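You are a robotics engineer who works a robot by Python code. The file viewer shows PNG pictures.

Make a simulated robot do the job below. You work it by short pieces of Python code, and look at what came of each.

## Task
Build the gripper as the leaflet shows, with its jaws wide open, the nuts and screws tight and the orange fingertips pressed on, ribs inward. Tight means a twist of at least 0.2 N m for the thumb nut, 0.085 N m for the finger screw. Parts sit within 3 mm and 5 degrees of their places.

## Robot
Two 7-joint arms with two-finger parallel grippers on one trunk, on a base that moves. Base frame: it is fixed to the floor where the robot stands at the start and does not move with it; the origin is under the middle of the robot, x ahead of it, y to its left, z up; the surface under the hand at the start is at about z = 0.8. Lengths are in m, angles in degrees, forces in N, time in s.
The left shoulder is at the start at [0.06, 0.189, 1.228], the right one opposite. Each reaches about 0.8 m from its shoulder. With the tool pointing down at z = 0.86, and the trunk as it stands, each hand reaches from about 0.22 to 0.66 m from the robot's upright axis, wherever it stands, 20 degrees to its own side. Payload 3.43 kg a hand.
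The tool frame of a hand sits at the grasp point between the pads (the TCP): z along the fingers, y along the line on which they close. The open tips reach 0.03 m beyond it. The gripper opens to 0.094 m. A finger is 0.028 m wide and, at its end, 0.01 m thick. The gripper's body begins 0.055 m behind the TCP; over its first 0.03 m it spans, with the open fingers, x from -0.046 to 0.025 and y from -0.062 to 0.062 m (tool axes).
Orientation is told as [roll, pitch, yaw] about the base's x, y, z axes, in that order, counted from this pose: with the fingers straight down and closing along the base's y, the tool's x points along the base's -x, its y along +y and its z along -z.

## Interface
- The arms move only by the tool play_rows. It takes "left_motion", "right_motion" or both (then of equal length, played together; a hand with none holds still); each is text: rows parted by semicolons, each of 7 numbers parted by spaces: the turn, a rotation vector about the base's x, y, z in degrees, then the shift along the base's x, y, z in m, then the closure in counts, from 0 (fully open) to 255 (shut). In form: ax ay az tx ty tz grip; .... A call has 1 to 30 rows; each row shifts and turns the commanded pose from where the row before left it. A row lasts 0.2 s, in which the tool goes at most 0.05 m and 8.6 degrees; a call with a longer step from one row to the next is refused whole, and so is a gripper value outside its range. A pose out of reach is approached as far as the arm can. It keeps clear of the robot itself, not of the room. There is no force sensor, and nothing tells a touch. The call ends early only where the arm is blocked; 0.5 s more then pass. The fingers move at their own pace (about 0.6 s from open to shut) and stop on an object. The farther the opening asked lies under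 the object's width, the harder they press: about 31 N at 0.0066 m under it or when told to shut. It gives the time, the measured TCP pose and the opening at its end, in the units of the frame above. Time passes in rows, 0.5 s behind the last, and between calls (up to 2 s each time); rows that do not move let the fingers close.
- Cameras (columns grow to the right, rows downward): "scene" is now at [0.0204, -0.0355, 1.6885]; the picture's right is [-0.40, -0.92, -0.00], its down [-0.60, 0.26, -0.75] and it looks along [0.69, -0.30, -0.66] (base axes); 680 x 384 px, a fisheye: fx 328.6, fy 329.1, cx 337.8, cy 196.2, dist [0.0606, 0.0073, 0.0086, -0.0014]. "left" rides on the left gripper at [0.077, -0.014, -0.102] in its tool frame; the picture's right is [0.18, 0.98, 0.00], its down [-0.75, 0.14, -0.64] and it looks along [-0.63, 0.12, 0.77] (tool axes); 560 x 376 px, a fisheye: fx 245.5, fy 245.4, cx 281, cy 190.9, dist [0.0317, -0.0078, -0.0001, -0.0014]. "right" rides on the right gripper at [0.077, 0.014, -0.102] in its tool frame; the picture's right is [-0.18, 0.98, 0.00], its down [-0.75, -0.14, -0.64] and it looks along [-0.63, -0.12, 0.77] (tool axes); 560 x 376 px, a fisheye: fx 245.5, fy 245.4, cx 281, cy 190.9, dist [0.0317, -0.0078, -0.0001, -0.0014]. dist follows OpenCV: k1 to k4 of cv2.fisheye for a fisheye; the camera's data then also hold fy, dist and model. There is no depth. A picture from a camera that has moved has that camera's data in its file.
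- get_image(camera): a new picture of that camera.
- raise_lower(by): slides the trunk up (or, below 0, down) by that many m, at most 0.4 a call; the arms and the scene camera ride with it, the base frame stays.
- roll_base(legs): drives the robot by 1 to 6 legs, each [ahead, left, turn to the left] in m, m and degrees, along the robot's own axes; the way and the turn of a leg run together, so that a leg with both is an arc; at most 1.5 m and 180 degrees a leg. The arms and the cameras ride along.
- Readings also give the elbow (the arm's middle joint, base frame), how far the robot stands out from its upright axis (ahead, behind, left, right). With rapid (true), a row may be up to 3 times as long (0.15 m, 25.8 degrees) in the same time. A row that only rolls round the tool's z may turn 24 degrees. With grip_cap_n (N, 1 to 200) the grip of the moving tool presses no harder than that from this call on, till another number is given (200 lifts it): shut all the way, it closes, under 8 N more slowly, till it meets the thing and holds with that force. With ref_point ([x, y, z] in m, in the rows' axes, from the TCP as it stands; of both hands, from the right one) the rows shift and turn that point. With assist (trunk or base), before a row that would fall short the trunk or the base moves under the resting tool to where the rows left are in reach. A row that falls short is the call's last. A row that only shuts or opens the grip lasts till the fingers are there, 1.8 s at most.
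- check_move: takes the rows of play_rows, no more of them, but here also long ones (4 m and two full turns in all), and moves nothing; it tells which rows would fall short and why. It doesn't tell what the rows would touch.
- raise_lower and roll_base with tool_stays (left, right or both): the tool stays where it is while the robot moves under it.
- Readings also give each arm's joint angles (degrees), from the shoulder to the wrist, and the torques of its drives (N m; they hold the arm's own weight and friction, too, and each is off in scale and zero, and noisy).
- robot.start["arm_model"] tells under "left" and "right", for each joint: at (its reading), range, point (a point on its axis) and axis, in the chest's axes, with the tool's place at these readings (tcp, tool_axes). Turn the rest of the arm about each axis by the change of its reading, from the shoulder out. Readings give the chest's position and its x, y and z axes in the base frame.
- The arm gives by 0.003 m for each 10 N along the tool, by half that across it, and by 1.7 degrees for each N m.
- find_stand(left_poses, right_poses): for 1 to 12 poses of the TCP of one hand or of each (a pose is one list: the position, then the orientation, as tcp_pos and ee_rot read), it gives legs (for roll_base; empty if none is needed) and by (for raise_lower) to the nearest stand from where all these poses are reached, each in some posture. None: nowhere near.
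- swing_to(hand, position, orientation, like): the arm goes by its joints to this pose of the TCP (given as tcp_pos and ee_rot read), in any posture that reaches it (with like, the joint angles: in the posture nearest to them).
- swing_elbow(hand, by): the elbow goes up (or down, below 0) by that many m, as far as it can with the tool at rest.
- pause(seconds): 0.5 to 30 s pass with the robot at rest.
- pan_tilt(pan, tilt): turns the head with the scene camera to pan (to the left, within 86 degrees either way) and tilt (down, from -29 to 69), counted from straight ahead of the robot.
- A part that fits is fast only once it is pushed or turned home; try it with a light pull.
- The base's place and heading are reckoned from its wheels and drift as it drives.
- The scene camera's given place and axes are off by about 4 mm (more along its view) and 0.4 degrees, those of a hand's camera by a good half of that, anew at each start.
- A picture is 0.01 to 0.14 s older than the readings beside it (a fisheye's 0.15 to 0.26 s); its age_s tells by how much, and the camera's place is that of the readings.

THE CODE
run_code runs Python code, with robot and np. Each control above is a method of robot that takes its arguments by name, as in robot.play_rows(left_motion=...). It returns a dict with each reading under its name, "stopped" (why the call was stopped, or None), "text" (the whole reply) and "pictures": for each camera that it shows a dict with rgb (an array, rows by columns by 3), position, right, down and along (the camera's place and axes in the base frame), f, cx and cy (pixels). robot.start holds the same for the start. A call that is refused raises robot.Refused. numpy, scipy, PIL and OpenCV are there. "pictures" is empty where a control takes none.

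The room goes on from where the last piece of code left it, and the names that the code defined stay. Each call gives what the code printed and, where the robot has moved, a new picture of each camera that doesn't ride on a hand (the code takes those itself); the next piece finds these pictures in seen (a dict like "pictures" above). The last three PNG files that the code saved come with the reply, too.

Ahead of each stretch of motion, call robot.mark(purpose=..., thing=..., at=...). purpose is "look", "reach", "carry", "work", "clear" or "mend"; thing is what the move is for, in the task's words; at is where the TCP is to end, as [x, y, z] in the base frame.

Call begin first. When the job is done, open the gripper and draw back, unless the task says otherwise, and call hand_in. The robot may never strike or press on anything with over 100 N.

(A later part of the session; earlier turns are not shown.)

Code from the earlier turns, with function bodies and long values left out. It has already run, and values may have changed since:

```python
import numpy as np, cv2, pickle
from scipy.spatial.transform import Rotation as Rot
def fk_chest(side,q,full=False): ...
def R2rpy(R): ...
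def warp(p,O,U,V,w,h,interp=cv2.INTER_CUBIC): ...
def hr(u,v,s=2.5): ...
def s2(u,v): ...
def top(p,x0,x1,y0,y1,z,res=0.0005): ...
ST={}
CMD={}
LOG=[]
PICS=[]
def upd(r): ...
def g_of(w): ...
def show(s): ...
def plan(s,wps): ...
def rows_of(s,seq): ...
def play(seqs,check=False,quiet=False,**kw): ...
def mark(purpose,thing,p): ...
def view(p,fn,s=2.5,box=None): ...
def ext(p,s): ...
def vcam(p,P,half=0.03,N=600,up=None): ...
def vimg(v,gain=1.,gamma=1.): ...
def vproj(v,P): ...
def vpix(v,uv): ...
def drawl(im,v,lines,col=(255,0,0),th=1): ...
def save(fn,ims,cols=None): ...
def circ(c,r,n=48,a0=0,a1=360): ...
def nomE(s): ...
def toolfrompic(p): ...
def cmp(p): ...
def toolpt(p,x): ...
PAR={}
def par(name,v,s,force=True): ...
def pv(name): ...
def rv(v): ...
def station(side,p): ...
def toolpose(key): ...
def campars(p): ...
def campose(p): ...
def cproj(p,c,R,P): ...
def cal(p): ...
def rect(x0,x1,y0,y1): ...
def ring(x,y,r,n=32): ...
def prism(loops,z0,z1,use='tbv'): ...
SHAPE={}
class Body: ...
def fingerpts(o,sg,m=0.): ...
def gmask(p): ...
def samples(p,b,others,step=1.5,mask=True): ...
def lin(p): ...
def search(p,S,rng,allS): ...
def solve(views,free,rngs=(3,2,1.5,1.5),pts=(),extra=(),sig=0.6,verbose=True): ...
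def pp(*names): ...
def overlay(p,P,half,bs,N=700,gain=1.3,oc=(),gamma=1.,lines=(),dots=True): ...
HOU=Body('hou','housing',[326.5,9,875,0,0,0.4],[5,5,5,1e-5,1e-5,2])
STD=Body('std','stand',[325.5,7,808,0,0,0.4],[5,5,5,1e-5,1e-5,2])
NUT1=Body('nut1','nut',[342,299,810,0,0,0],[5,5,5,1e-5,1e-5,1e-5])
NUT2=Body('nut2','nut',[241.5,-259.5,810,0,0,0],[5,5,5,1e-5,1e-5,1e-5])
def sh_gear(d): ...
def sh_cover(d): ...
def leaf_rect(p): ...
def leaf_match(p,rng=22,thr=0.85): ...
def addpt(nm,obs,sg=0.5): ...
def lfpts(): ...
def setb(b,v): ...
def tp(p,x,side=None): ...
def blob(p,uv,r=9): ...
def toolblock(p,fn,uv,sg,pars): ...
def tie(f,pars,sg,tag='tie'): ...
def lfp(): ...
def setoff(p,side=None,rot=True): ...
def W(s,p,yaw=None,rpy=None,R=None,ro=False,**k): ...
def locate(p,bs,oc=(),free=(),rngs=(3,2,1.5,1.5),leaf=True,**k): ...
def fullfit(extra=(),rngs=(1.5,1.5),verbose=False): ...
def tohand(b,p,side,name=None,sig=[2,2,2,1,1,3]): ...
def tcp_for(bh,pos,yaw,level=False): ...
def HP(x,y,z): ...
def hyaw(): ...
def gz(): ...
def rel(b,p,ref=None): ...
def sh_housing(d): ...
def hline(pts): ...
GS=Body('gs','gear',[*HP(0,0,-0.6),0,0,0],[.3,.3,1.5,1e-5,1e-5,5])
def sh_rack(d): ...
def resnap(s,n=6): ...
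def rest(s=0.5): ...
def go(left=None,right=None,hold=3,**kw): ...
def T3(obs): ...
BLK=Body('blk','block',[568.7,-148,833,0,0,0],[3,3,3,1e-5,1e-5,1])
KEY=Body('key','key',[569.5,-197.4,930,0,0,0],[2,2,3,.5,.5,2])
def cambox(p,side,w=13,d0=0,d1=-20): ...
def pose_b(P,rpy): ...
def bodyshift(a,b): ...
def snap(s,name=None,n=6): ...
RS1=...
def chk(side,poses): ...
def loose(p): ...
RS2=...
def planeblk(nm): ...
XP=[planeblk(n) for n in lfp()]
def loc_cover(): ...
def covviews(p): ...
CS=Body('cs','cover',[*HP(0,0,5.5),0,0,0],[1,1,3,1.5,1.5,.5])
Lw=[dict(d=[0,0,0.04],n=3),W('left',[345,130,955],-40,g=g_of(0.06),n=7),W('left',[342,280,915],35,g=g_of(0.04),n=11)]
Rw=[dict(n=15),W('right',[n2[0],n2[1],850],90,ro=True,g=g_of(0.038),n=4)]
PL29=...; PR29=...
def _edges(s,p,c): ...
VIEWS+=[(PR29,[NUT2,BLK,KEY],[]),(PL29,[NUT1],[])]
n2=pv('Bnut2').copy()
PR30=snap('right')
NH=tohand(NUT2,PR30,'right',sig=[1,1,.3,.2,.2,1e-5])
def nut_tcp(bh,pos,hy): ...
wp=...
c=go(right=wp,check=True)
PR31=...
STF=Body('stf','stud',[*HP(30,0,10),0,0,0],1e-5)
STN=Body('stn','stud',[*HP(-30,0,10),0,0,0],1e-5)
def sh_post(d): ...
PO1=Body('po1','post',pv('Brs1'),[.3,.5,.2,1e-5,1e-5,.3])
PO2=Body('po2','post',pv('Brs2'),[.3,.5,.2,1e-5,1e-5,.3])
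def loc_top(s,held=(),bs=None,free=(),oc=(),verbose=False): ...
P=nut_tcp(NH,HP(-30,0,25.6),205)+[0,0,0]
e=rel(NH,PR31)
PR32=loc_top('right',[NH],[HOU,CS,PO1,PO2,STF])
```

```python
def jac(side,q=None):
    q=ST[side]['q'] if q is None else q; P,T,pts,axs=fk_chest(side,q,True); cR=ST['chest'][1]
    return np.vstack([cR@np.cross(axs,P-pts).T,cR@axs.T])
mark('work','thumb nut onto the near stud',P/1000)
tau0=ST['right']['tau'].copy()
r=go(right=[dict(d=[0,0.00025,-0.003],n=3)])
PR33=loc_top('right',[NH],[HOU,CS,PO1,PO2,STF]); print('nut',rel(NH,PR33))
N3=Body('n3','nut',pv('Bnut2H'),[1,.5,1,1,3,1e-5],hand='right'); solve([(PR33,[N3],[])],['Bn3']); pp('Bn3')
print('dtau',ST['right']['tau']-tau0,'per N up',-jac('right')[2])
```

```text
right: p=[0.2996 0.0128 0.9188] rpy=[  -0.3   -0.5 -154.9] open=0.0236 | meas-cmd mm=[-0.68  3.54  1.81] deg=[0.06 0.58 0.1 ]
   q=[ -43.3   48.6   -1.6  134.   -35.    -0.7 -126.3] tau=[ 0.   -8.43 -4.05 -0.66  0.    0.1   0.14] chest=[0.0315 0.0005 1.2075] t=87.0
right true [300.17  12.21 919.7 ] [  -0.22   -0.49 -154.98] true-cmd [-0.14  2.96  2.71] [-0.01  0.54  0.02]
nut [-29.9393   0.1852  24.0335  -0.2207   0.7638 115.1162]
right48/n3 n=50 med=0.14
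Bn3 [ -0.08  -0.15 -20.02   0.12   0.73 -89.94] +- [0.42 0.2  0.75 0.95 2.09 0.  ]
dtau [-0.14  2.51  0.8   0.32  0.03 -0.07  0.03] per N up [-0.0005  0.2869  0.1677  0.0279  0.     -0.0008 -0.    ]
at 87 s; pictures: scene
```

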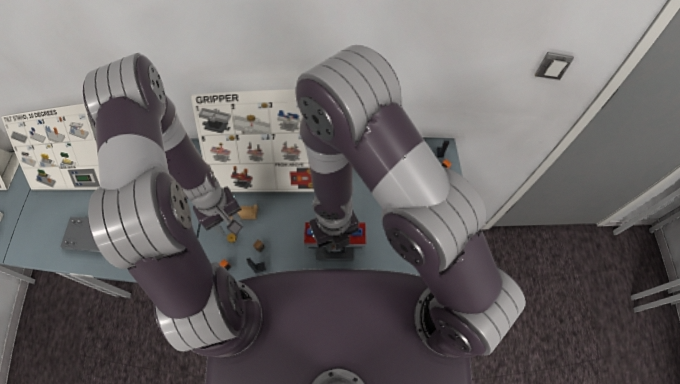

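```python
def rollseq(s,deg,dz=0.,step=22.,g=None,start=None,dxy=(0,0)):
    """clockwise (seen from above) by deg about the commanded tool axis"""
    p,R,g0=start or (CMD[s]['p'],CMD[s]['R'],CMD[s]['g']); n=int(np.ceil(abs(deg)/step-1e-9)); g=g0 if g is None else g
    return [(p+np.array([dxy[0],dxy[1],dz])*(k+1)/n,R@rv([0,0,deg*(k+1)/n]),g) for k in range(n)]
def held(seq,n): return seq+[seq[-1]]*n
def tryplay(s,seq,**kw):
    return play({s:seq},**kw)
seq=rollseq('right',160,dz=-0.0002)
try: play({'right':seq},check=True)
except Exception as e: print('check',e)
mark('work','screw the thumb nut down',P/1000)
try:
    r=play({'right':held(seq,3)})
except robot.Refused as e:
    print('refused',e); seq=rollseq('right',160); r=play({'right':held(seq,3)})
PR34=loc_top('right',[NH],[HOU,CS,PO1,PO2,STD]); print('nut',rel(NH,PR34))
setb(N3,pv('Bnut2H')); solve([(PR34,[N3],[])],['Bn3']); pp('Bn3'); print(rel(N3,PR34))
save('a.png',[overlay(PR34,HP(-10,0,10),70,[HOU,CS,PO1,PO2,NH],1100,gain=1.6)])
```

```text
every row is in reach
right: p=[0.2997 0.013  0.92  ] rpy=[-0.3 -0.4 45. ] open=0.0236 | meas-cmd mm=[-0.64  3.76  3.21] deg=[ 0.07 -0.49 -0.  ]
   q=[-43.8  42.4   9.7 128.3  20.8  -1.  -21.6] tau=[  0.58 -10.1   -4.85  -1.24   0.    -0.01   0.11] chest=[0.0316 0.0008 1.2074] t=89.9
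right true [299.42  12.47 919.31] [-0.41 -0.38 44.98] true-cmd [-0.88  3.22  2.52] [-0.02 -0.55 -0.02]
nut [-30.2866   0.0772  23.6475   0.2577  -0.6927 -44.9301]
right49/n3 n=62 med=0.17
Bn3 [ -0.25  -0.19 -19.52  -0.05  -0.88 -89.94] +- [0.33 0.12 0.58 0.9  1.28 0.  ]
[-30.3746  -0.0502  24.009    0.5681  -1.2068 -44.9316]
at 90 s; pictures: scene, a.png
```

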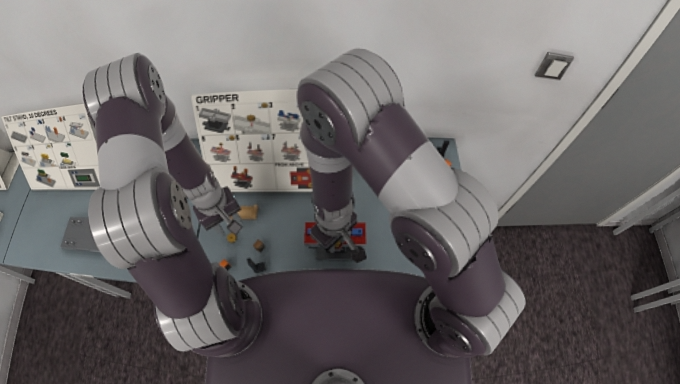

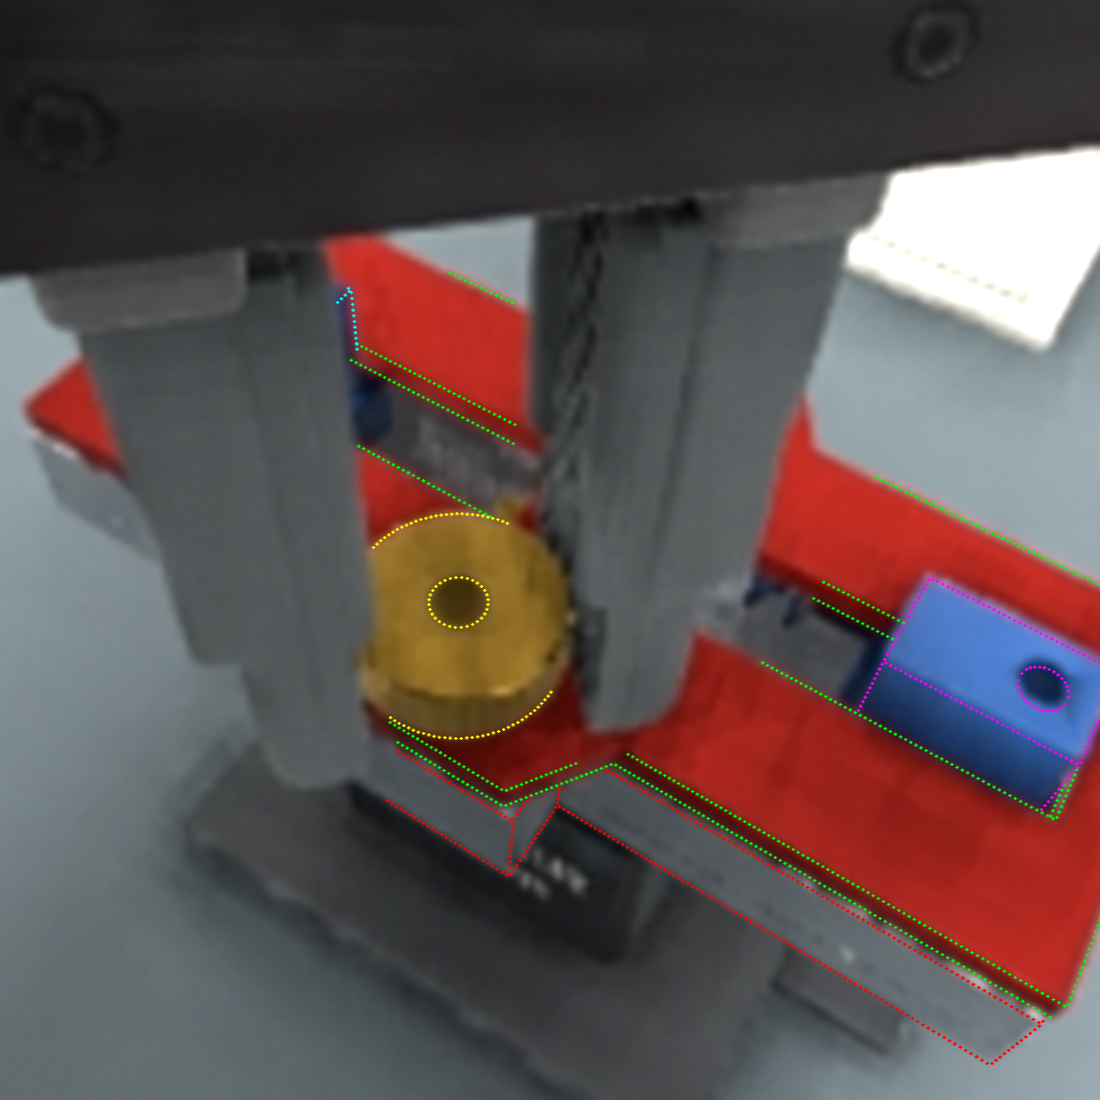

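```python
seq=rollseq('right',165,dz=-0.0003)
c=play({'right':seq},check=True)
if 'every row' in c['text']:
    r=play({'right':held(seq,3)}); print([l for l in r['text'].split('\n') if 'allow' in l])
    PR35=loc_top('right',[NH],[HOU,CS,PO1,PO2,STD]); print('nut',rel(NH,PR35))
    setb(N3,pv('Bnut2H')); solve([(PR35,[N3],[])],['Bn3']); pp('Bn3'); print(rel(N3,PR35))
    save('a.png',[overlay(PR35,HP(-10,0,10),70,[HOU,CS,PO1,PO2,NH],1100,gain=1.6)])
```

```text
every row is in reach
right: p=[0.2998 0.0116 0.9181] rpy=[  -0.3   -0.6 -120.1] open=0.0236 | meas-cmd mm=[-0.49  2.36  1.61] deg=[-0.37  0.56 -0.1 ]
   q=[-43.4  46.4   2.8 131.4 101.4   0.2  62.4] tau=[ -0.06 -10.27  -4.85  -1.39  -0.1    0.01   0.04] chest=[0.0316 0.0004 1.2074] t=92.1
["right joints allow a turn about the tool's z of: [170.0, -360.0]"]
right true [300.36  12.56 918.78] [  -0.36   -0.63 -120.02] true-cmd [0.05 3.31 2.29] [-0.37  0.63 -0.02]
nut [-29.8872   0.3915  23.1183  -0.6722   0.693  150.0678]
right50/n3 n=58 med=0.14
Bn3 [  0.05  -0.15 -19.95   0.15   1.54 -89.94] +- [0.38 0.2  0.69 0.95 1.6  0.  ]
[-29.955    0.2551  23.0474   0.8931  -0.2702 150.0661]
at 92 s; pictures: scene, a.png
```

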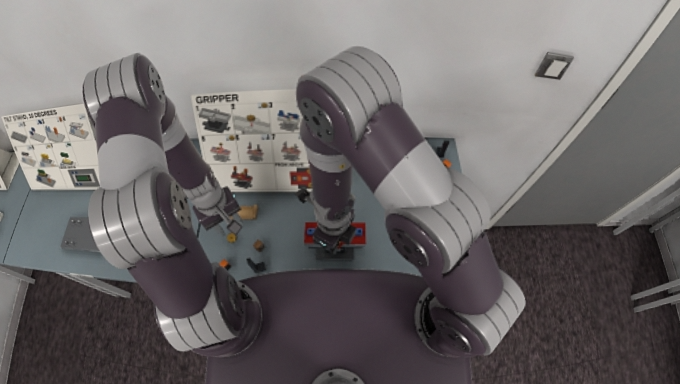

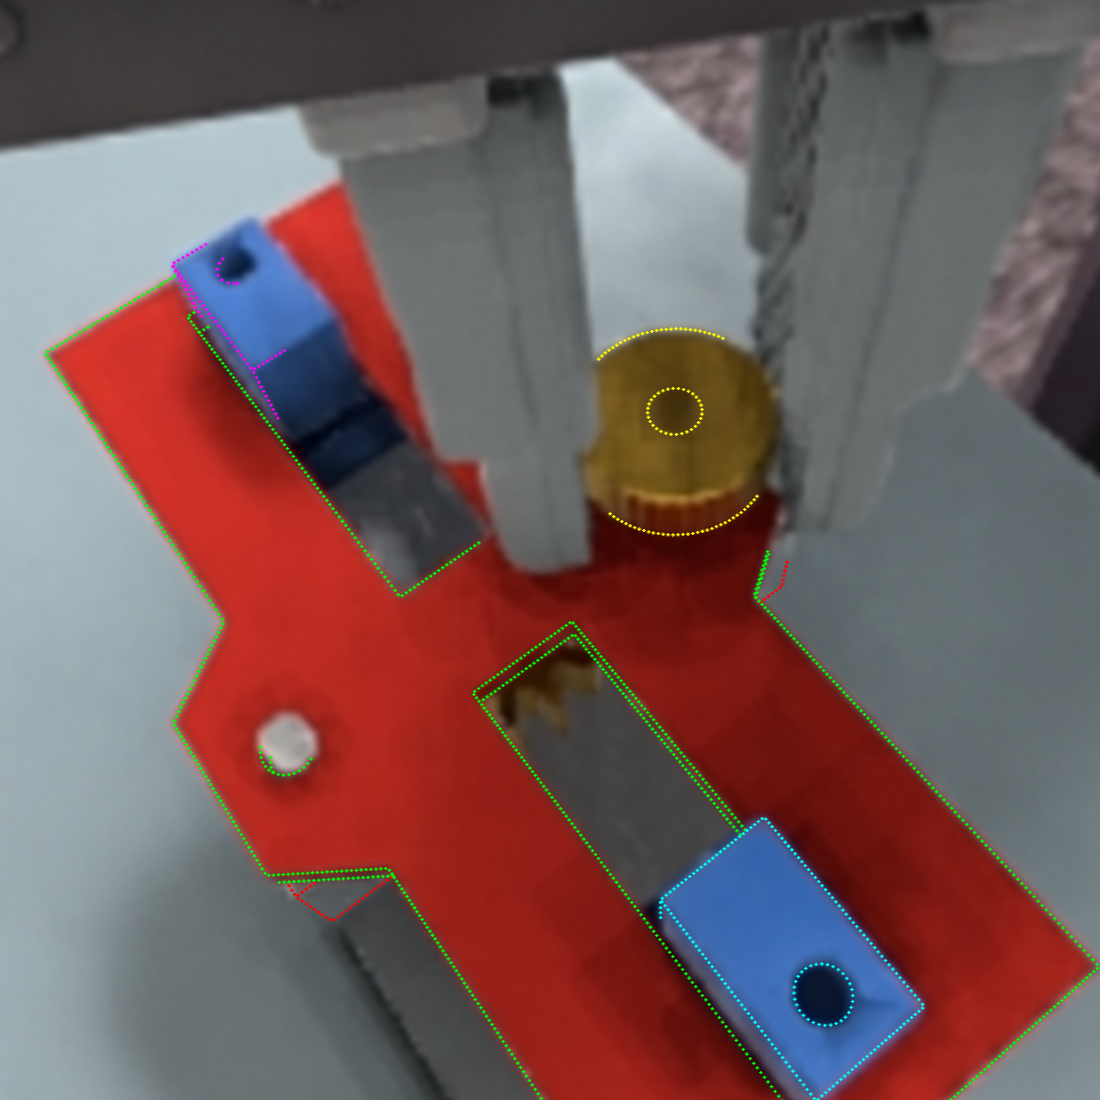

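```python
def checked(s,seq,hold=0,**kw):
    c=robot.check_move(**{s+'_motion':'; '.join(rows_of(s,seq[:30]))})
    if 'every row' not in c['text']: print('CHECK:',c['text']); raise RuntimeError('not in reach')
    r=play({s:held(seq,hold)},**kw)
    if r['stopped']: raise RuntimeError('stopped')
    return r
def allow(r): print([l for l in r['text'].split('\n') if 'allow' in l])
def here(s,g=None,dz=0.): return (CMD[s]['p']+[0,0,dz],CMD[s]['R'].copy(),CMD[s]['g'] if g is None else g)
mark('work','screw the thumb nut down',P/1000)
seq=rollseq('right',140,dz=+0.0004)
r=checked('right',seq,hold=1); allow(r)
GO=g_of(0.031)
seq=[here('right',GO)]; seq+=rollseq('right',-470,start=seq[-1],step=23.5)
r=checked('right',seq,hold=3); allow(r)
PR36=loc_top('right',[],[HOU,CS,PO1,PO2,STF],oc=[NH])
NS2=Body('ns2','nut',[*HP(-30,0,22.7),0,0,0],[.1,.1,2,1e-5,1e-5,1e-5]); solve([(PR36,[NS2],[])],['Bns2']); print(rel(NS2,PR36))
save('a.png',[overlay(PR36,HP(-15,0,10),50,[HOU,CS,PO1,PO2,NS2],900,gain=1.6)])
```

```text
right: p=[0.2995 0.0124 0.9176] rpy=[-0.1 -0.5 99.4] open=0.0236 | meas-cmd mm=[-0.78  3.11  0.71] deg=[ 0.51 -0.01 -0.6 ]
   q=[-43.4  43.2   8.6 129.  165.3   1.4 139. ] tau=[ 0.97 -9.42 -4.75  0.11 -0.01 -0.57  0.18] chest=[0.0317 0.0011 1.2066] t=93.9
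["right joints allow a turn about the tool's z of: [30.0, -360.0]"]
right: p=[0.2997 0.0111 0.917 ] rpy=[  -0.2   -0.6 -150. ] open=0.0312 | meas-cmd mm=[-0.65  1.84  0.11] deg=[-0.13  0.62 -0.  ]
   q=[-43.4  45.3   4.8 130.5 -69.8  -0.4 -96.5] tau=[  0.04 -10.7   -5.03  -1.39   0.08   0.07   0.16] chest=[ 0.0313 -0.0003  1.2082] t=99.1
["right joints allow a turn about the tool's z of: [340.0, -170.0]"]
right true [300.02  12.17 918.52] [  -0.2    -0.65 -149.79] true-cmd [-0.29  2.92  1.63] [-0.15  0.66  0.21]
right51/ns2 n=93 med=0.26
[-30.0189   0.1072  22.4705   0.       0.       0.0368]
at 99 s; pictures: scene, a.png
```

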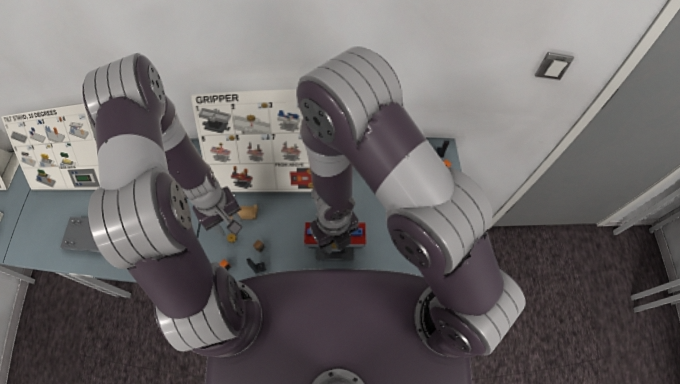

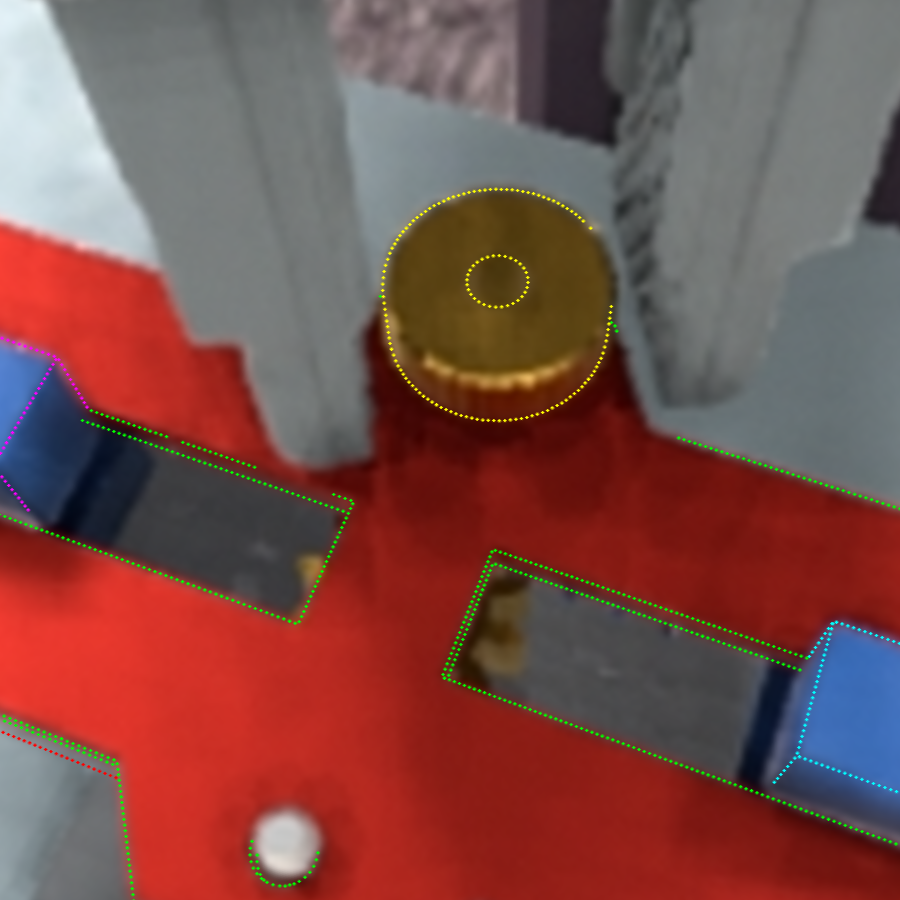

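```python
def stroke(s,deg,cap,pitch=1.0,hold=2,step=21.5):
    seq=[here(s,255)]; seq+=rollseq(s,deg,dz=-pitch*deg/360/1000,start=seq[-1],step=step)
    return checked(s,seq,hold=hold,grip_cap_n=cap)
def rewind(s,deg,g=GO,hold=0,dz=0.):
    seq=[here(s,g)]; seq+=rollseq(s,-deg,start=seq[-1],step=23.9,dz=dz)
    return checked(s,seq,hold=hold,quiet=True)
def nutz(s,NS,x):
    p=loc_top(s,[],[HOU,CS,PO1,PO2],oc=[NS]); solve([(p,[NS],[])],['B'+NS.name],rngs=(3,2,1.5,1.2),verbose=False); print('nut top',rel(NS,p)[:3],'tcp z rel',toolpose(station(s,p))[0][2]-pv('Bhou')[2]); return p
mark('work','screw the thumb nut down',P/1000)
r=stroke('right',430,10); 
p=nutz('right',NS2,-30)
r=rewind('right',430)
r=stroke('right',430,10); allow(r)
PR37=nutz('right',NS2,-30)
save('a.png',[overlay(PR37,HP(-15,0,10),50,[HOU,CS,PO1,PO2,NS2],900,gain=1.6)])
```

```text
right: p=[0.2997 0.0131 0.9167] rpy=[ -0.5  -0.4 139.7] open=0.0241 | meas-cmd mm=[-0.57  3.84  1.  ] deg=[ 0.64 -0.02 -0.3 ]
   q=[-43.3  40.   14.6 125.4 142.9   0.7 121.2] tau=[-0.13 -9.07 -5.27 -0.99 -0.07  0.06  0.05] chest=[ 0.0311 -0.0002  1.2082] t=104.5
right true [300.25  11.59 917.4 ] [ -0.4   -0.38 139.54] true-cmd [-0.06  2.34  1.71] [ 0.55  0.03 -0.47]
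nut top [-29.9972  -0.0085  21.7746] tcp z rel 41.62127496432345
right: p=[0.3003 0.0121 0.9146] rpy=[ -0.3  -0.5 139.7] open=0.0239 | meas-cmd mm=[-0.05  2.9   0.1 ] deg=[ 0.55  0.19 -0.3 ]
   q=[-43.2  39.2  18.3 122.8 145.5   1.  118.3] tau=[ 1.08 -9.39 -4.78 -0.76  0.08 -0.4   0.18] chest=[0.0315 0.0017 1.2116] t=114.4
["right joints allow a turn about the tool's z of: [70.0, -360.0]"]
right true [300.17  11.69 915.84] [ -0.33  -0.45 139.83] true-cmd [-0.14  2.44  1.34] [ 0.54  0.14 -0.17]
nut top [-29.9912  -0.0045  20.5058] tcp z rel 40.05340536113988
at 114 s; pictures: scene, a.png
```

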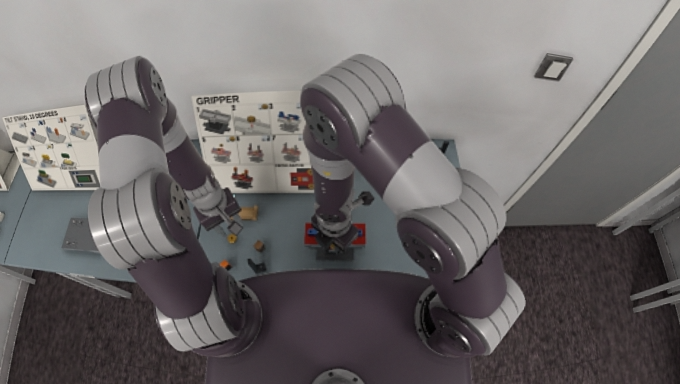

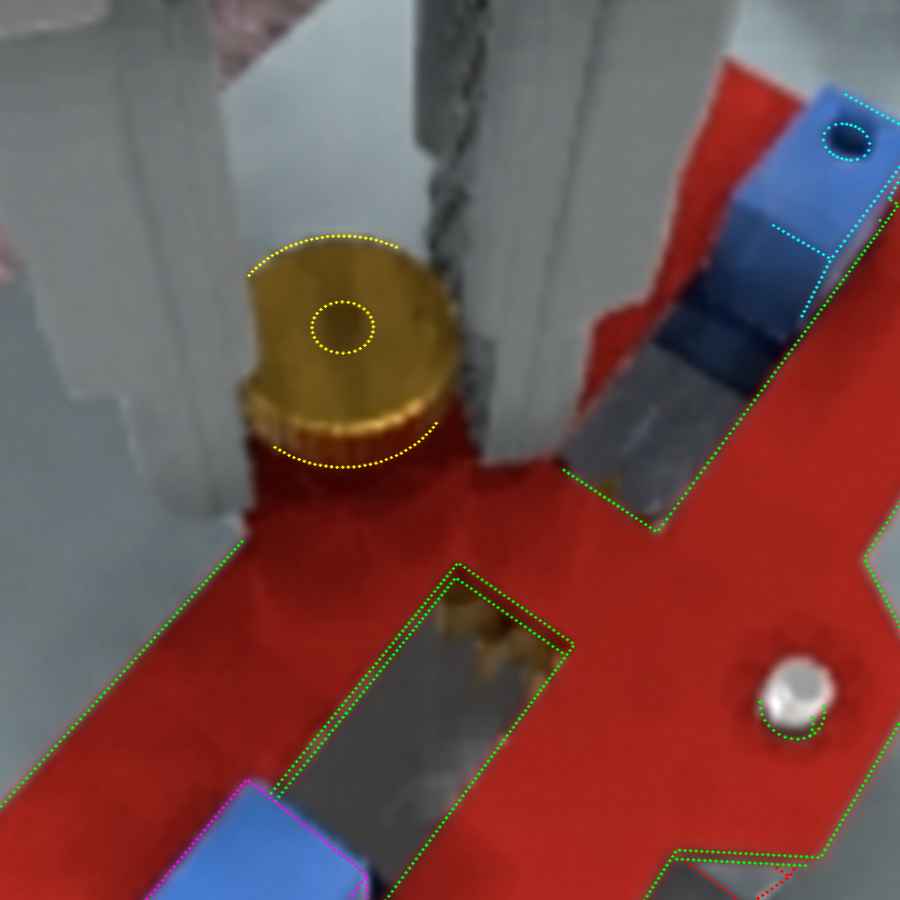

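```python
r=rewind('right',430)
r=stroke('right',420,10); allow(r)
PR38=nutz('right',NS2,-30)
def taus(s,n=3):
    T=[ST[s]['tau'].copy()]
    for i in range(n): rest(); T.append(ST[s]['tau'].copy())
    print(np.array(T)); return np.mean(T,0)
print(np.array([L['right_joint torques'] for L in LOG[-14:]])[:,4:].T)
```

```text
right: p=[0.2999 0.0114 0.9129] rpy=[ -0.2  -0.1 150. ] open=0.0242 | meas-cmd mm=[-0.4   2.15 -0.44] deg=[ 0.22 -0.01 -0.  ]
   q=[-43.3  37.7  23.5 118.9 138.1   0.4 115.7] tau=[ 0.09 -9.74 -4.48 -0.58  0.02 -0.06  0.12] chest=[0.0325 0.0014 1.2176] t=124.1
["right joints allow a turn about the tool's z of: [80.0, -360.0]"]
right true [300.79  11.52 913.77] [ -0.16  -0.12 150.08] true-cmd [0.48 2.28 0.43] [0.2  0.03 0.08]
nut top [-29.978    0.0147  20.0508] tcp z rel 37.98345051222964
[[ 0.01  0.02  0.03 -0.03  0.    0.   -0.1  -0.01  0.08 -0.07  0.08  0.08  0.08  0.02]
 [ 0.09  0.07  0.17  0.17  0.1  -0.01  0.01 -0.57  0.07  0.06  0.05 -0.4   0.02 -0.06]
 [ 0.12  0.12  0.13  0.11  0.14  0.11  0.04  0.18  0.16  0.05  0.15  0.18  0.16  0.12]]
at 124 s; pictures: scene
```

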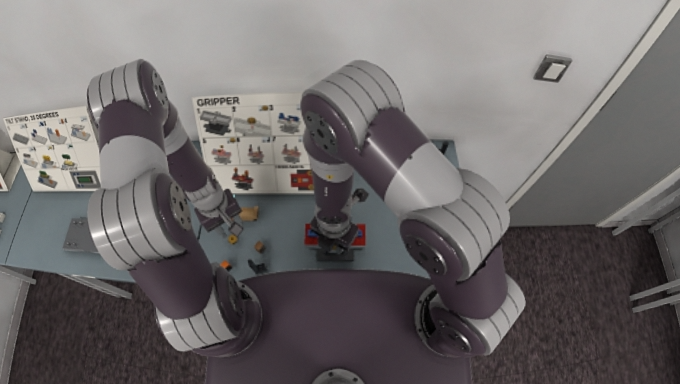

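```python
def nudge(s,deg,cap=None,hold=0,dz=0.):
    kw={'grip_cap_n':cap} if cap else {}
    r=play({s:held(rollseq(s,deg,dz=dz),hold)},quiet=True,**kw); S=ST[s]
    print(f"turn {deg}: tau5 {S['tau'][4]:.2f} tau7 {S['tau'][6]:.2f} lag {Rot.from_matrix(CMD[s]['R'].T@S['R']).as_rotvec(degrees=True)[2]:.2f} q5+q7 {S['q'][4]+S['q'][6]:.1f} open {S['o']} t {ST['t']} tau {S['tau']}",r['stopped'] or ''); return S['tau'][6]
mark('work','tighten the thumb nut',P/1000)
r=play({'right':[here('right',255)]*2},grip_cap_n=20)
for k in range(3):
    t=nudge('right',4)
    if t>0.45: break
```

```text
right: p=[0.2999 0.0114 0.9129] rpy=[ -0.2  -0.1 150. ] open=0.0241 | meas-cmd mm=[-0.4   2.15 -0.44] deg=[ 0.22 -0.01 -0.  ]
   q=[-43.3  37.9  23.2 119.  138.1   0.4 115.7] tau=[-0.16 -9.43 -4.44 -1.    0.01  0.02  0.14] chest=[0.0324 0.0012 1.2176] t=124.6
turn 4: tau5 0.20 tau7 0.32 lag -0.20 q5+q7 257.4 open 0.0242 t 125.3 tau [-0.82 -9.   -4.99 -0.27  0.2   0.22  0.32] 
turn 4: tau5 0.14 tau7 0.24 lag -0.30 q5+q7 261.4 open 0.0243 t 125.7 tau [-0.11 -8.84 -5.18 -0.51  0.14  0.16  0.24] 
turn 4: tau5 0.18 tau7 0.27 lag -0.10 q5+q7 265.6 open 0.0242 t 126.3 tau [-0.84 -9.03 -5.56 -0.29  0.18  0.4   0.27]
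at 126 s; pictures: scene
```

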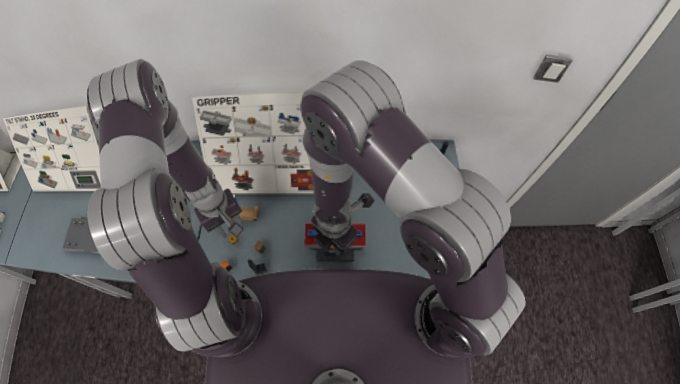

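```python
PR39=snap('right',n=10)
r=play({'right':[here('right',255)]*2},grip_cap_n=200)
for k in range(3):
    t=nudge('right',3)
    if t>0.5: break
PR40=snap('right',n=10)
ims=[]
for p in (PR38,PR39,PR40):
    q=cal(p); v=vcam(q,tp(p,[0,0,21])/1000,0.018,520); im=vimg(v,2.2); ims.append(im)
save('a.png',ims)
```

```text
right: p=[0.2999 0.0111 0.9129] rpy=[ -0.3  -0.1 138.1] open=0.0238 | meas-cmd mm=[-0.37  1.87 -0.44] deg=[ 0.29 -0.13  0.1 ]
   q=[-43.5  36.4  25.7 117.7 144.2   0.2 121.6] tau=[-0.9  -9.32 -4.68 -0.56  0.04  0.21  0.14] chest=[0.0326 0.0009 1.2183] t=126.7
turn 3: tau5 0.06 tau7 0.18 lag -0.40 q5+q7 268.5 open 0.0236 t 127.2 tau [-1.16 -8.85 -5.19 -0.62  0.06  0.18  0.18] 
turn 3: tau5 0.14 tau7 0.26 lag 0.00 q5+q7 271.8 open 0.0234 t 127.9 tau [-0.92 -8.89 -5.09 -0.03  0.14  0.28  0.26] 
turn 3: tau5 0.15 tau7 0.24 lag -0.20 q5+q7 274.7 open 0.0234 t 128.3 tau [-0.99 -9.31 -4.52 -0.64  0.15 -0.13  0.24]
at 128 s; pictures: scene, a.png
```

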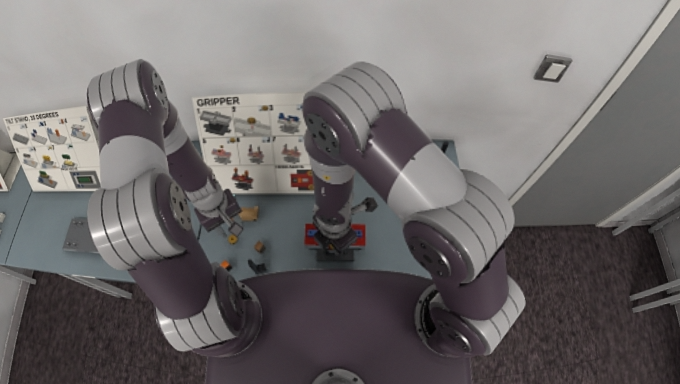

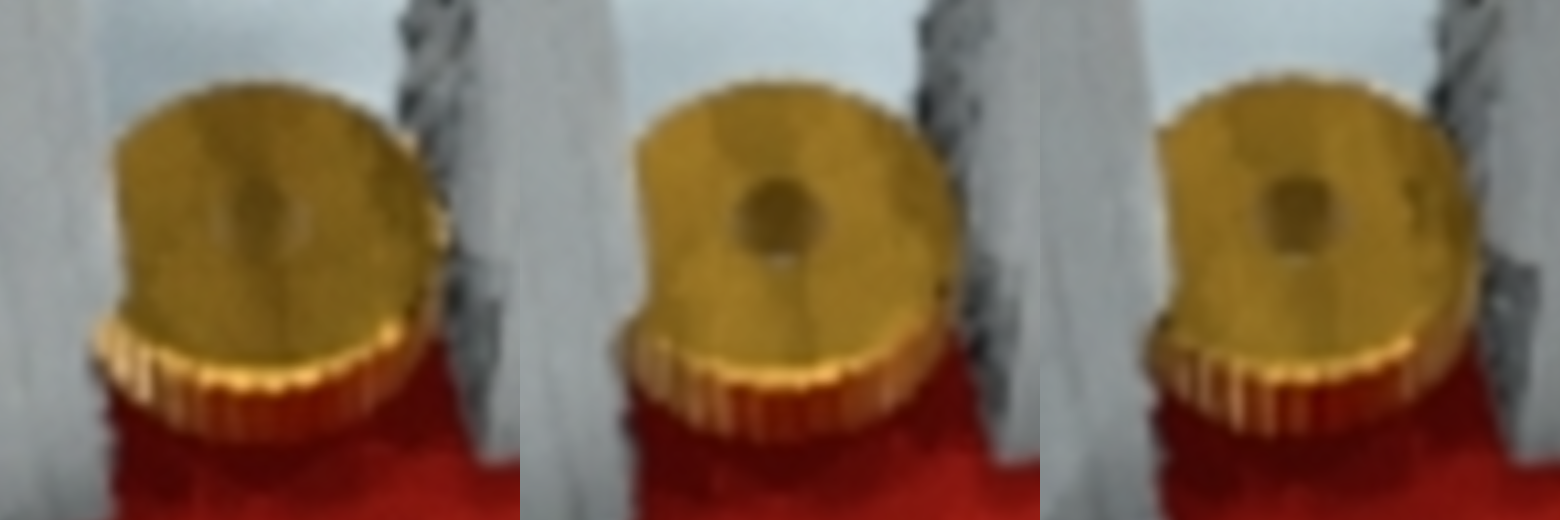

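```python
def knurl(p,side,show=True):
    b=Body('kn','nut',[0,0,-18.5,0,0,0],[2,.5,1.5,1e-5,1e-5,1e-5],hand=side); solve([(p,[b],[])],['Bkn'],rngs=(3,2,1.5,1.2),verbose=False)
    t,R=b.pose(p); c,Rc_=campose(p); a=np.radians(np.arange(-75,75,0.25)+180); z=np.linspace(-0.3,-8,32)
    P=np.stack([12.1*np.cos(a)[None]+0*z[:,None],12.1*np.sin(a)[None]+0*z[:,None],z[:,None]+0*a[None]],-1)@R.T+t
    m=cproj(p,c,Rc_,P).astype(np.float32); im=cv2.remap(p['f32'],m[...,0],m[...,1],cv2.INTER_LANCZOS4)
    g=im[6:26,:,:2].sum(2).mean(0); g=g/cv2.GaussianBlur(g[None],(0,0),22)[0]-1; w=np.hanning(len(g)); ang=np.degrees(a)-180
    Ns=np.arange(24,80); F=np.array([(g*w*np.exp(-1j*np.radians(ang)*n)).sum() for n in Ns])/w.sum()
    print(p['name'],np.round(pv('Bkn')[:3],2),'best N',Ns[abs(F).argmax()],round(abs(F).max(),3),{int(n):(round(abs(F[n-24]),3),round(float(-np.degrees(np.angle(F[n-24]))/n),2)) for n in(36,40,48)})
    return cv2.resize(np.clip(im*2.5,0,255).astype(np.uint8),None,fx=2,fy=3)
ims=[knurl(p,'right') for p in (PR31,PR32,PR33,PR34,PR35,PR37,PR38,PR39,PR40)]
save('a.png',ims,1)
```

```text
right46 [ -0.58  -0.09 -19.13] best N 32 0.014 {36: (np.float64(0.01), 1.4), 40: (np.float64(0.006), 0.27), 48: (np.float64(0.001), -2.55)}
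right47 [ -0.46  -0.2  -19.44] best N 32 0.021 {36: (np.float64(0.007), -3.15), 40: (np.float64(0.007), -2.91), 48: (np.float64(0.003), 3.14)}
right48 [ -0.33  -0.12 -19.79] best N 31 0.019 {36: (np.float64(0.003), 1.75), 40: (np.float64(0.002), -3.13), 48: (np.float64(0.003), 3.52)}
right49 [ -0.57  -0.12 -18.91] best N 32 0.011 {36: (np.float64(0.008), -2.93), 40: (np.float64(0.004), -2.96), 48: (np.float64(0.001), -2.99)}
right50 [ -0.09  -0.12 -20.01] best N 31 0.028 {36: (np.float64(0.003), 2.05), 40: (np.float64(0.011), -1.46), 48: (np.float64(0.001), -3.27)}
right53 [  0.13  -0.14 -19.36] best N 32 0.024 {36: (np.float64(0.007), -2.55), 40: (np.float64(0.006), -1.64), 48: (np.float64(0.002), -2.31)}
right54 [  1.02  -0.21 -17.99] best N 32 0.028 {36: (np.float64(0.008), 1.55), 40: (np.float64(0.006), -1.24), 48: (np.float64(0.005), 2.85)}
right55 [  1.16  -0.2  -17.99] best N 33 0.018 {36: (np.float64(0.013), 1.66), 40: (np.float64(0.008), -0.71), 48: (np.float64(0.003), -3.36)}
right56 [  1.81  -0.11 -18.21] best N 32 0.048 {36: (np.float64(0.03), 0.43), 40: (np.float64(0.012), -1.76), 48: (np.float64(0.002), 2.3)}
at 128 s; pictures: a.png
```

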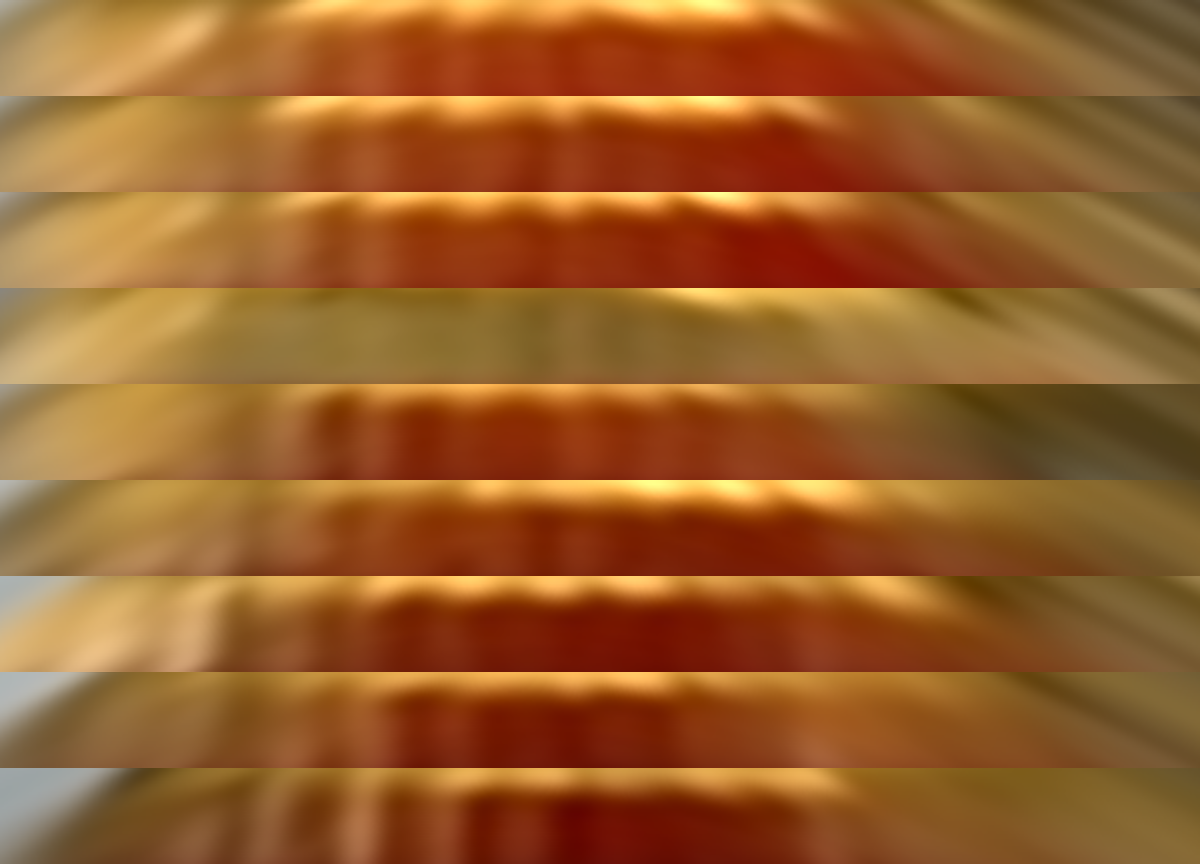

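```python
NF=Body('nf','nut',[*HP(-30,0,20),0,0,0],[2,2,2,1e-5,1e-5,1e-5])
def knphase(p,b,side,N=32):
    t,R=b.pose(p); a0,T=toolpose(station(side,p)); hy=np.radians(R2rpy(T)[2]); c,Rc_=campose(p)
    a=np.radians(np.arange(-45,45,0.25)+180)+hy; z=np.linspace(-2,-6.5,16)
    P=np.stack([12.1*np.cos(a)[None]+0*z[:,None],12.1*np.sin(a)[None]+0*z[:,None],z[:,None]+0*a[None]],-1)+t
    m=cproj(p,c,Rc_,P).astype(np.float32); im=cv2.remap(p['f32'],m[...,0],m[...,1],cv2.INTER_LANCZOS4)
    g=im[:,:,1].mean(0); g=g/cv2.GaussianBlur(g[None],(0,0),22)[0]-1; w=np.hanning(len(g)); F=(g*w*np.exp(-1j*(a-hy-np.pi)*N)).sum()/w.sum()
    ph=-np.degrees(np.angle(F))/N
    return dict(amp=round(abs(F),3),hand=round(ph%(360/N),2),world=round((ph+np.degrees(hy))%(360/N),2))
for p in (PR33,PR34,PR35,PR36,PICS[52],PR37,PR38,PR39,PR40):
    loose(p); locate(p,[HOU,CS,PO1,PO2],[NS2,STF],rngs=(2,1.5,1.2),verbose=False,leaf=False)
    solve([(p,[NF],[])],['Bnf'],rngs=(4,3,2,1.5,1.2),verbose=False); a,T=toolpose(station('right',p))
    setb(NS2,[*HP(-30,0,rel(NF,p)[2]),0,0,0]); solve([(p,[NS2],[])],['Bns2'],rngs=(3,2,1.5,1.2),verbose=False)
    print(p['name'],'tcp',np.round(a-HP(-30,0,0),2),np.round(R2rpy(T),2),'nut free',np.round(rel(NF,p)[:3]-[-30,0,0],2),'on axis z',round(rel(NS2,p)[2],2),knphase(p,NF,'right'))
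```

```text
right48 tcp [ 0.22  0.01 43.91] [  -0.22   -0.49 -154.97] nut free [-0.64 -0.14 22.77] on axis z 23.69 {'amp': np.float64(0.045), 'hand': np.float64(7.38), 'world': np.float64(9.91)}
right49 tcp [-0.56  0.28 43.63] [-0.39 -0.35 44.99] nut free [-0.22  0.12 23.81] on axis z 23.71 {'amp': np.float64(0.016), 'hand': np.float64(7.48), 'world': np.float64(7.47)}
right50 tcp [ 0.38  0.35 42.98] [  -0.3    -0.59 -120.03] nut free [-0.35 -0.16 22.04] on axis z 22.53 {'amp': np.float64(0.053), 'hand': np.float64(6.8), 'world': np.float64(10.52)}
right51 tcp [ 0.08 -0.03 42.73] [  -0.2    -0.65 -149.78] nut free [ 0.19  0.4  22.9 ] on axis z 22.47 {'amp': np.float64(0.038), 'hand': np.float64(4.49), 'world': np.float64(0.96)}
right52 tcp [ 0.22 -0.67 41.64] [ -0.52  -0.32 139.57] nut free [-0.1   0.   21.67] on axis z 21.78 {'amp': np.float64(0.031), 'hand': np.float64(4.23), 'world': np.float64(8.79)}
right53 tcp [ 0.19 -0.54 40.06] [ -0.38  -0.43 139.84] nut free [ 0.01  0.04 20.44] on axis z 20.48 {'amp': np.float64(0.045), 'hand': np.float64(8.15), 'world': np.float64(1.75)}
right54 tcp [ 0.85 -0.68 37.99] [ -0.15  -0.12 150.08] nut free [ 0.12  0.11 20.07] on axis z 20.03 {'amp': np.float64(0.055), 'hand': np.float64(4.3), 'world': np.float64(8.13)}
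right55 tcp [ 0.67 -1.01 37.89] [ -0.28  -0.13 138.67] nut free [-0.04  0.08 19.86] on axis z 19.99 {'amp': np.float64(0.025), 'hand': np.float64(4.26), 'world': np.float64(7.93)}
right56 tcp [ 0.71 -1.35 37.97] [ -0.32   0.08 130.72] nut free [-0.26  0.25 19.64] on axis z 20.13 {'amp': np.float64(0.106), 'hand': np.float64(2.7), 'world': np.float64(9.67)}
at 128 s; pictures: none, as the robot has not moved
```

```python
mark('work','tighten the thumb nut',P/1000)
r=rewind('right',130,dz=0.0008,hold=0)
print(ST['right']['tau'])
for k in range(2): nudge('right',4)
rest(); print(ST['right']['tau'])
PR41=loc_top('right',[],[HOU,CS,PO1,PO2],oc=[NS2]); solve([(PR41,[NS2],[])],['Bns2'],rngs=(2,1.5,1.2),verbose=False); print(rel(NS2,PR41),knphase(PR41,NS2,'right'))
print(toolpose(station('right',PR41))[0]-HP(-30,0,0),ST['right']['q'])
```

```text
[  0.07 -10.29  -5.16  -1.77  -0.03   0.28   0.07]
turn 4: tau5 0.09 tau7 0.19 lag -0.30 q5+q7 148.6 open 0.0315 t 131.0 tau [-0.09 -9.77 -5.29 -0.92  0.09 -0.11  0.19] 
turn 4: tau5 0.13 tau7 0.22 lag -0.30 q5+q7 152.4 open 0.0311 t 131.4 tau [ 0.37 -9.71 -4.64 -0.66  0.13 -0.17  0.22] 
[ 0.08 -9.56 -4.82 -0.78  0.03 -0.12  0.15]
right true [300.84  12.97 914.  ] [  -0.36   -0.43 -108.53] true-cmd [ 0.53  3.73 -0.13] [-0.29  0.48  0.47]
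[-30.031    0.0425  19.5365   0.       0.       0.0368] {'amp': np.float64(0.087), 'hand': np.float64(5.51), 'world': np.float64(9.49)}
[ 0.8967  0.7696 38.2204] [-43.4  40.3  19.1 121.   86.1   0.2  66.3]
at 132 s; pictures: scene
```

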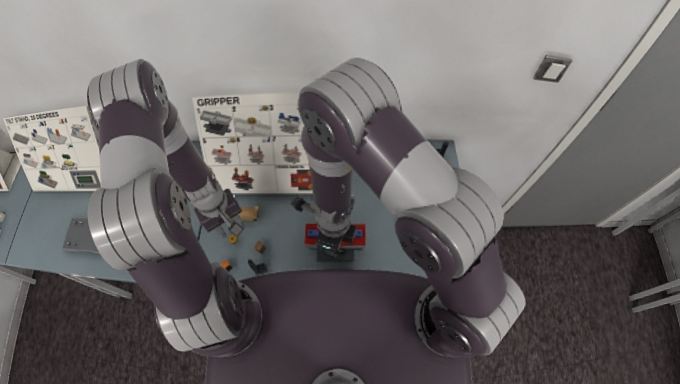

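```python
r=go(right=[dict(d=[-0.0008,-0.0008,0.0008],n=1),dict(g=255,n=1)],hold=1,grip_cap_n=200)
def look_nut(s,NS,x,n=6):
    p=snap(s,n=n); loose(p); locate(p,[HOU,CS,PO1,PO2],[NS,STF,STN],rngs=(3,2,1.5,1.2),verbose=False,leaf=False)
    solve([(p,[NS],[])],['B'+NS.name],rngs=(2,1.5,1.2),verbose=False); a,T=toolpose(station(s,p))
    print(p['name'],'tcp',np.round(a-HP(x,0,0),2),np.round(R2rpy(T),2),'nut z',round(rel(NS,p)[2],2),{k:float(v) for k,v in knphase(p,NS,s).items()}); return p
p=look_nut('right',NS2,-30)
nudge('right',16.9); rest(); print(ST['right']['tau'])
p=look_nut('right',NS2,-30)
```

```text
right: p=[0.2997 0.0105 0.9139] rpy=[  -0.4   -0.5 -109.2] open=0.0232 | meas-cmd mm=[ 0.21  2.08 -1.04] deg=[-0.34  0.54 -0.2 ]
   q=[-43.4  40.   19.5 121.   86.3   0.1  66.6] tau=[ -0.44 -10.12  -6.02  -1.29   0.09   0.2    0.19] chest=[0.0329 0.0009 1.2176] t=132.8
right58 tcp [-0.05 -0.54 38.41] [  -0.33   -0.51 -108.95] nut z 19.43 {'amp': 0.049, 'hand': 5.73, 'world': 9.28}
turn 16.9: tau5 0.25 tau7 0.37 lag -0.40 q5+q7 169.3 open 0.0232 t 133.5 tau [  0.45 -11.43  -5.83  -2.01   0.25   0.23   0.37] 
[ -0.19 -10.64  -6.59  -1.5    0.14  -0.07   0.24]
right59 tcp [-0.23 -0.47 38.47] [  -0.31   -0.65 -125.47] nut z 19.64 {'amp': 0.038, 'hand': 11.0, 'world': 9.28}
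at 134 s; pictures: scene
```

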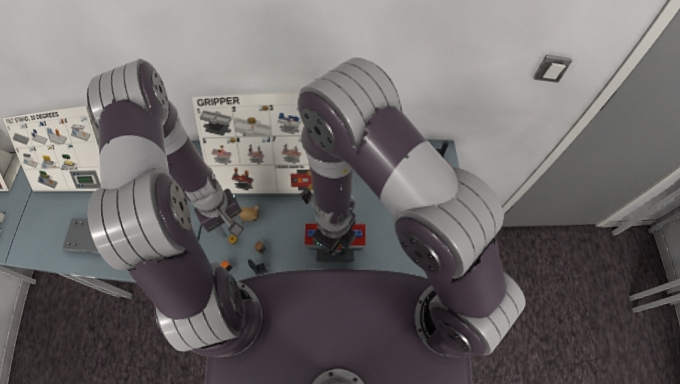

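```python
for k in range(2):
    nudge('right',19.7 if k==0 else 39.4)
    p=look_nut('right',NS2,-30)
```

```text
turn 19.7: tau5 0.33 tau7 0.42 lag -0.50 q5+q7 189.0 open 0.0232 t 134.6 tau [ 0.85 -9.77 -5.72 -0.49  0.33 -0.55  0.42] 
right60 tcp [-0.5  -0.31 38.33] [  -0.12   -0.3  -143.95] nut z 19.68 {'amp': 0.097, 'hand': 11.07, 'world': 2.12}
turn 39.4: tau5 0.20 tau7 0.31 lag -0.30 q5+q7 228.3 open 0.0237 t 135.3 tau [  1.34 -10.04  -5.79  -0.73   0.2   -0.66   0.31] 
right61 tcp [-1.    0.74 38.18] [ -0.38  -0.41 177.04] nut z 20.23 {'amp': 0.061, 'hand': 2.73, 'world': 11.02}
at 135 s; pictures: scene
```

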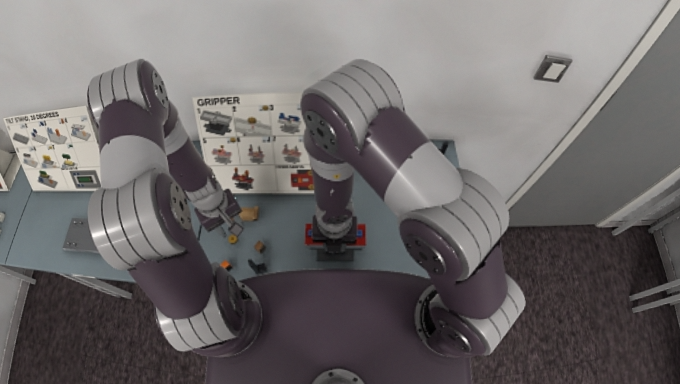

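```python
for k in range(4):
    nudge('right',7.5); rest(); print('   rest',ST['right']['tau'][4:],ST['right']['o'])
    p=look_nut('right',NS2,-30)
```

```text
turn 7.5: tau5 0.06 tau7 0.19 lag -0.30 q5+q7 235.5 open 0.0236 t 135.8 tau [ 0.97 -9.76 -5.59 -0.3   0.06 -0.44  0.19] 
   rest [ 0.01 -0.4   0.14] 0.0238
right62 tcp [ 0.51 -0.41 38.41] [ -0.53  -0.55 167.7 ] nut z 20.11 {'amp': 0.032, 'hand': 8.86, 'world': 7.81}
turn 7.5: tau5 0.23 tau7 0.30 lag -0.30 q5+q7 243.3 open 0.0234 t 136.9 tau [ 1.09 -8.67 -4.16  0.02  0.23 -0.7   0.3 ] 
   rest [ 0.08 -0.85  0.27] 0.0233
right63 tcp [-0.08 -0.13 38.59] [ -0.21  -0.43 160.34] nut z 19.95 {'amp': 0.044, 'hand': 3.13, 'world': 5.97}
turn 7.5: tau5 0.31 tau7 0.44 lag -0.80 q5+q7 250.2 open 0.0237 t 137.8 tau [ 1.18 -8.5  -4.39  0.16  0.31 -0.47  0.44] 
   rest [ 0.22 -0.64  0.33] 0.0237
right64 tcp [ 0.41 -0.44 38.58] [ -0.29  -0.55 153.02] nut z 19.94 {'amp': 0.036, 'hand': 0.96, 'world': 7.73}
turn 7.5: tau5 0.25 tau7 0.32 lag -0.70 q5+q7 257.6 open 0.024 t 138.8 tau [ 1.86 -9.4  -4.43  0.3   0.25 -1.41  0.32] 
   rest [ 0.18 -1.12  0.3 ] 0.0239
right65 tcp [ 0.17 -0.43 38.61] [ -0.33  -0.57 145.36] nut z 19.98 {'amp': 0.02, 'hand': 0.83, 'world': 11.19}
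at 139 s; pictures: scene
```

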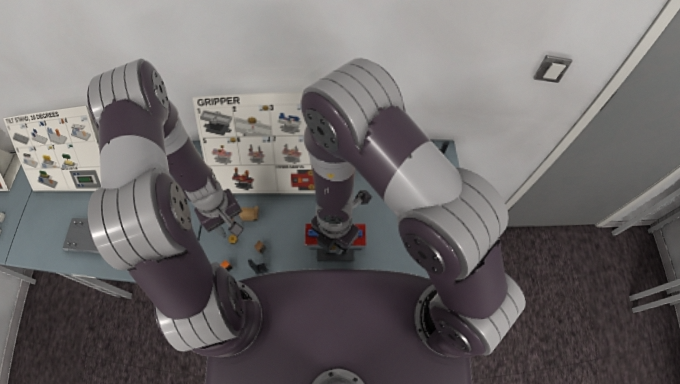

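```python
n1=pv('Bnut1').copy()
mark('clear','thumb nut',[0.3,0.012,0.96])
r=go(right=[dict(g=g_of(0.034),n=1)],hold=0,quiet=True)
seq=rollseq('right',-150,dz=0.045,step=21.5)
r=checked('right',seq,quiet=False)
Rw=[W('right',[400,-120,975],-75,n=5),W('right',[530,-290,985],-88,n=6),W('right',[600,-316,950],-90,n=4)]
Lw=[dict(n=5),W('left',[n1[0],n1[1],852],80,g=g_of(0.038),n=8)]
c=go(Lw,Rw,check=True)
if 'every row' in c['text']:
    mark('reach','second thumb nut (right hand on its way to the far finger)',[n1[0]/1000,n1[1]/1000,0.852])
    r=go(Lw,Rw)
    PL50=snap('left');PR50=snap('right'); loose(PL50);loose(PR50)
    locate(PL50,[NUT1]); setoff(PL50)
    locate(PR50,[BLK,KEY]); setoff(PR50)
    view(PL50,'b.png');view(PR50,'c.png')
```

```text
Traceback (most recent call last):
  File "code72", line 6, in <module>
    r=checked('right',seq,quiet=False)
  File "code61", line 5, in checked
    r=play({s:held(seq,hold)},**kw)
  File "code8", line 52, in play
    r=robot.play_rows(**a,**kw); upd(r)
Refused: row 1 steps farther than a row can; nothing moved
at 140 s; pictures: scene
```

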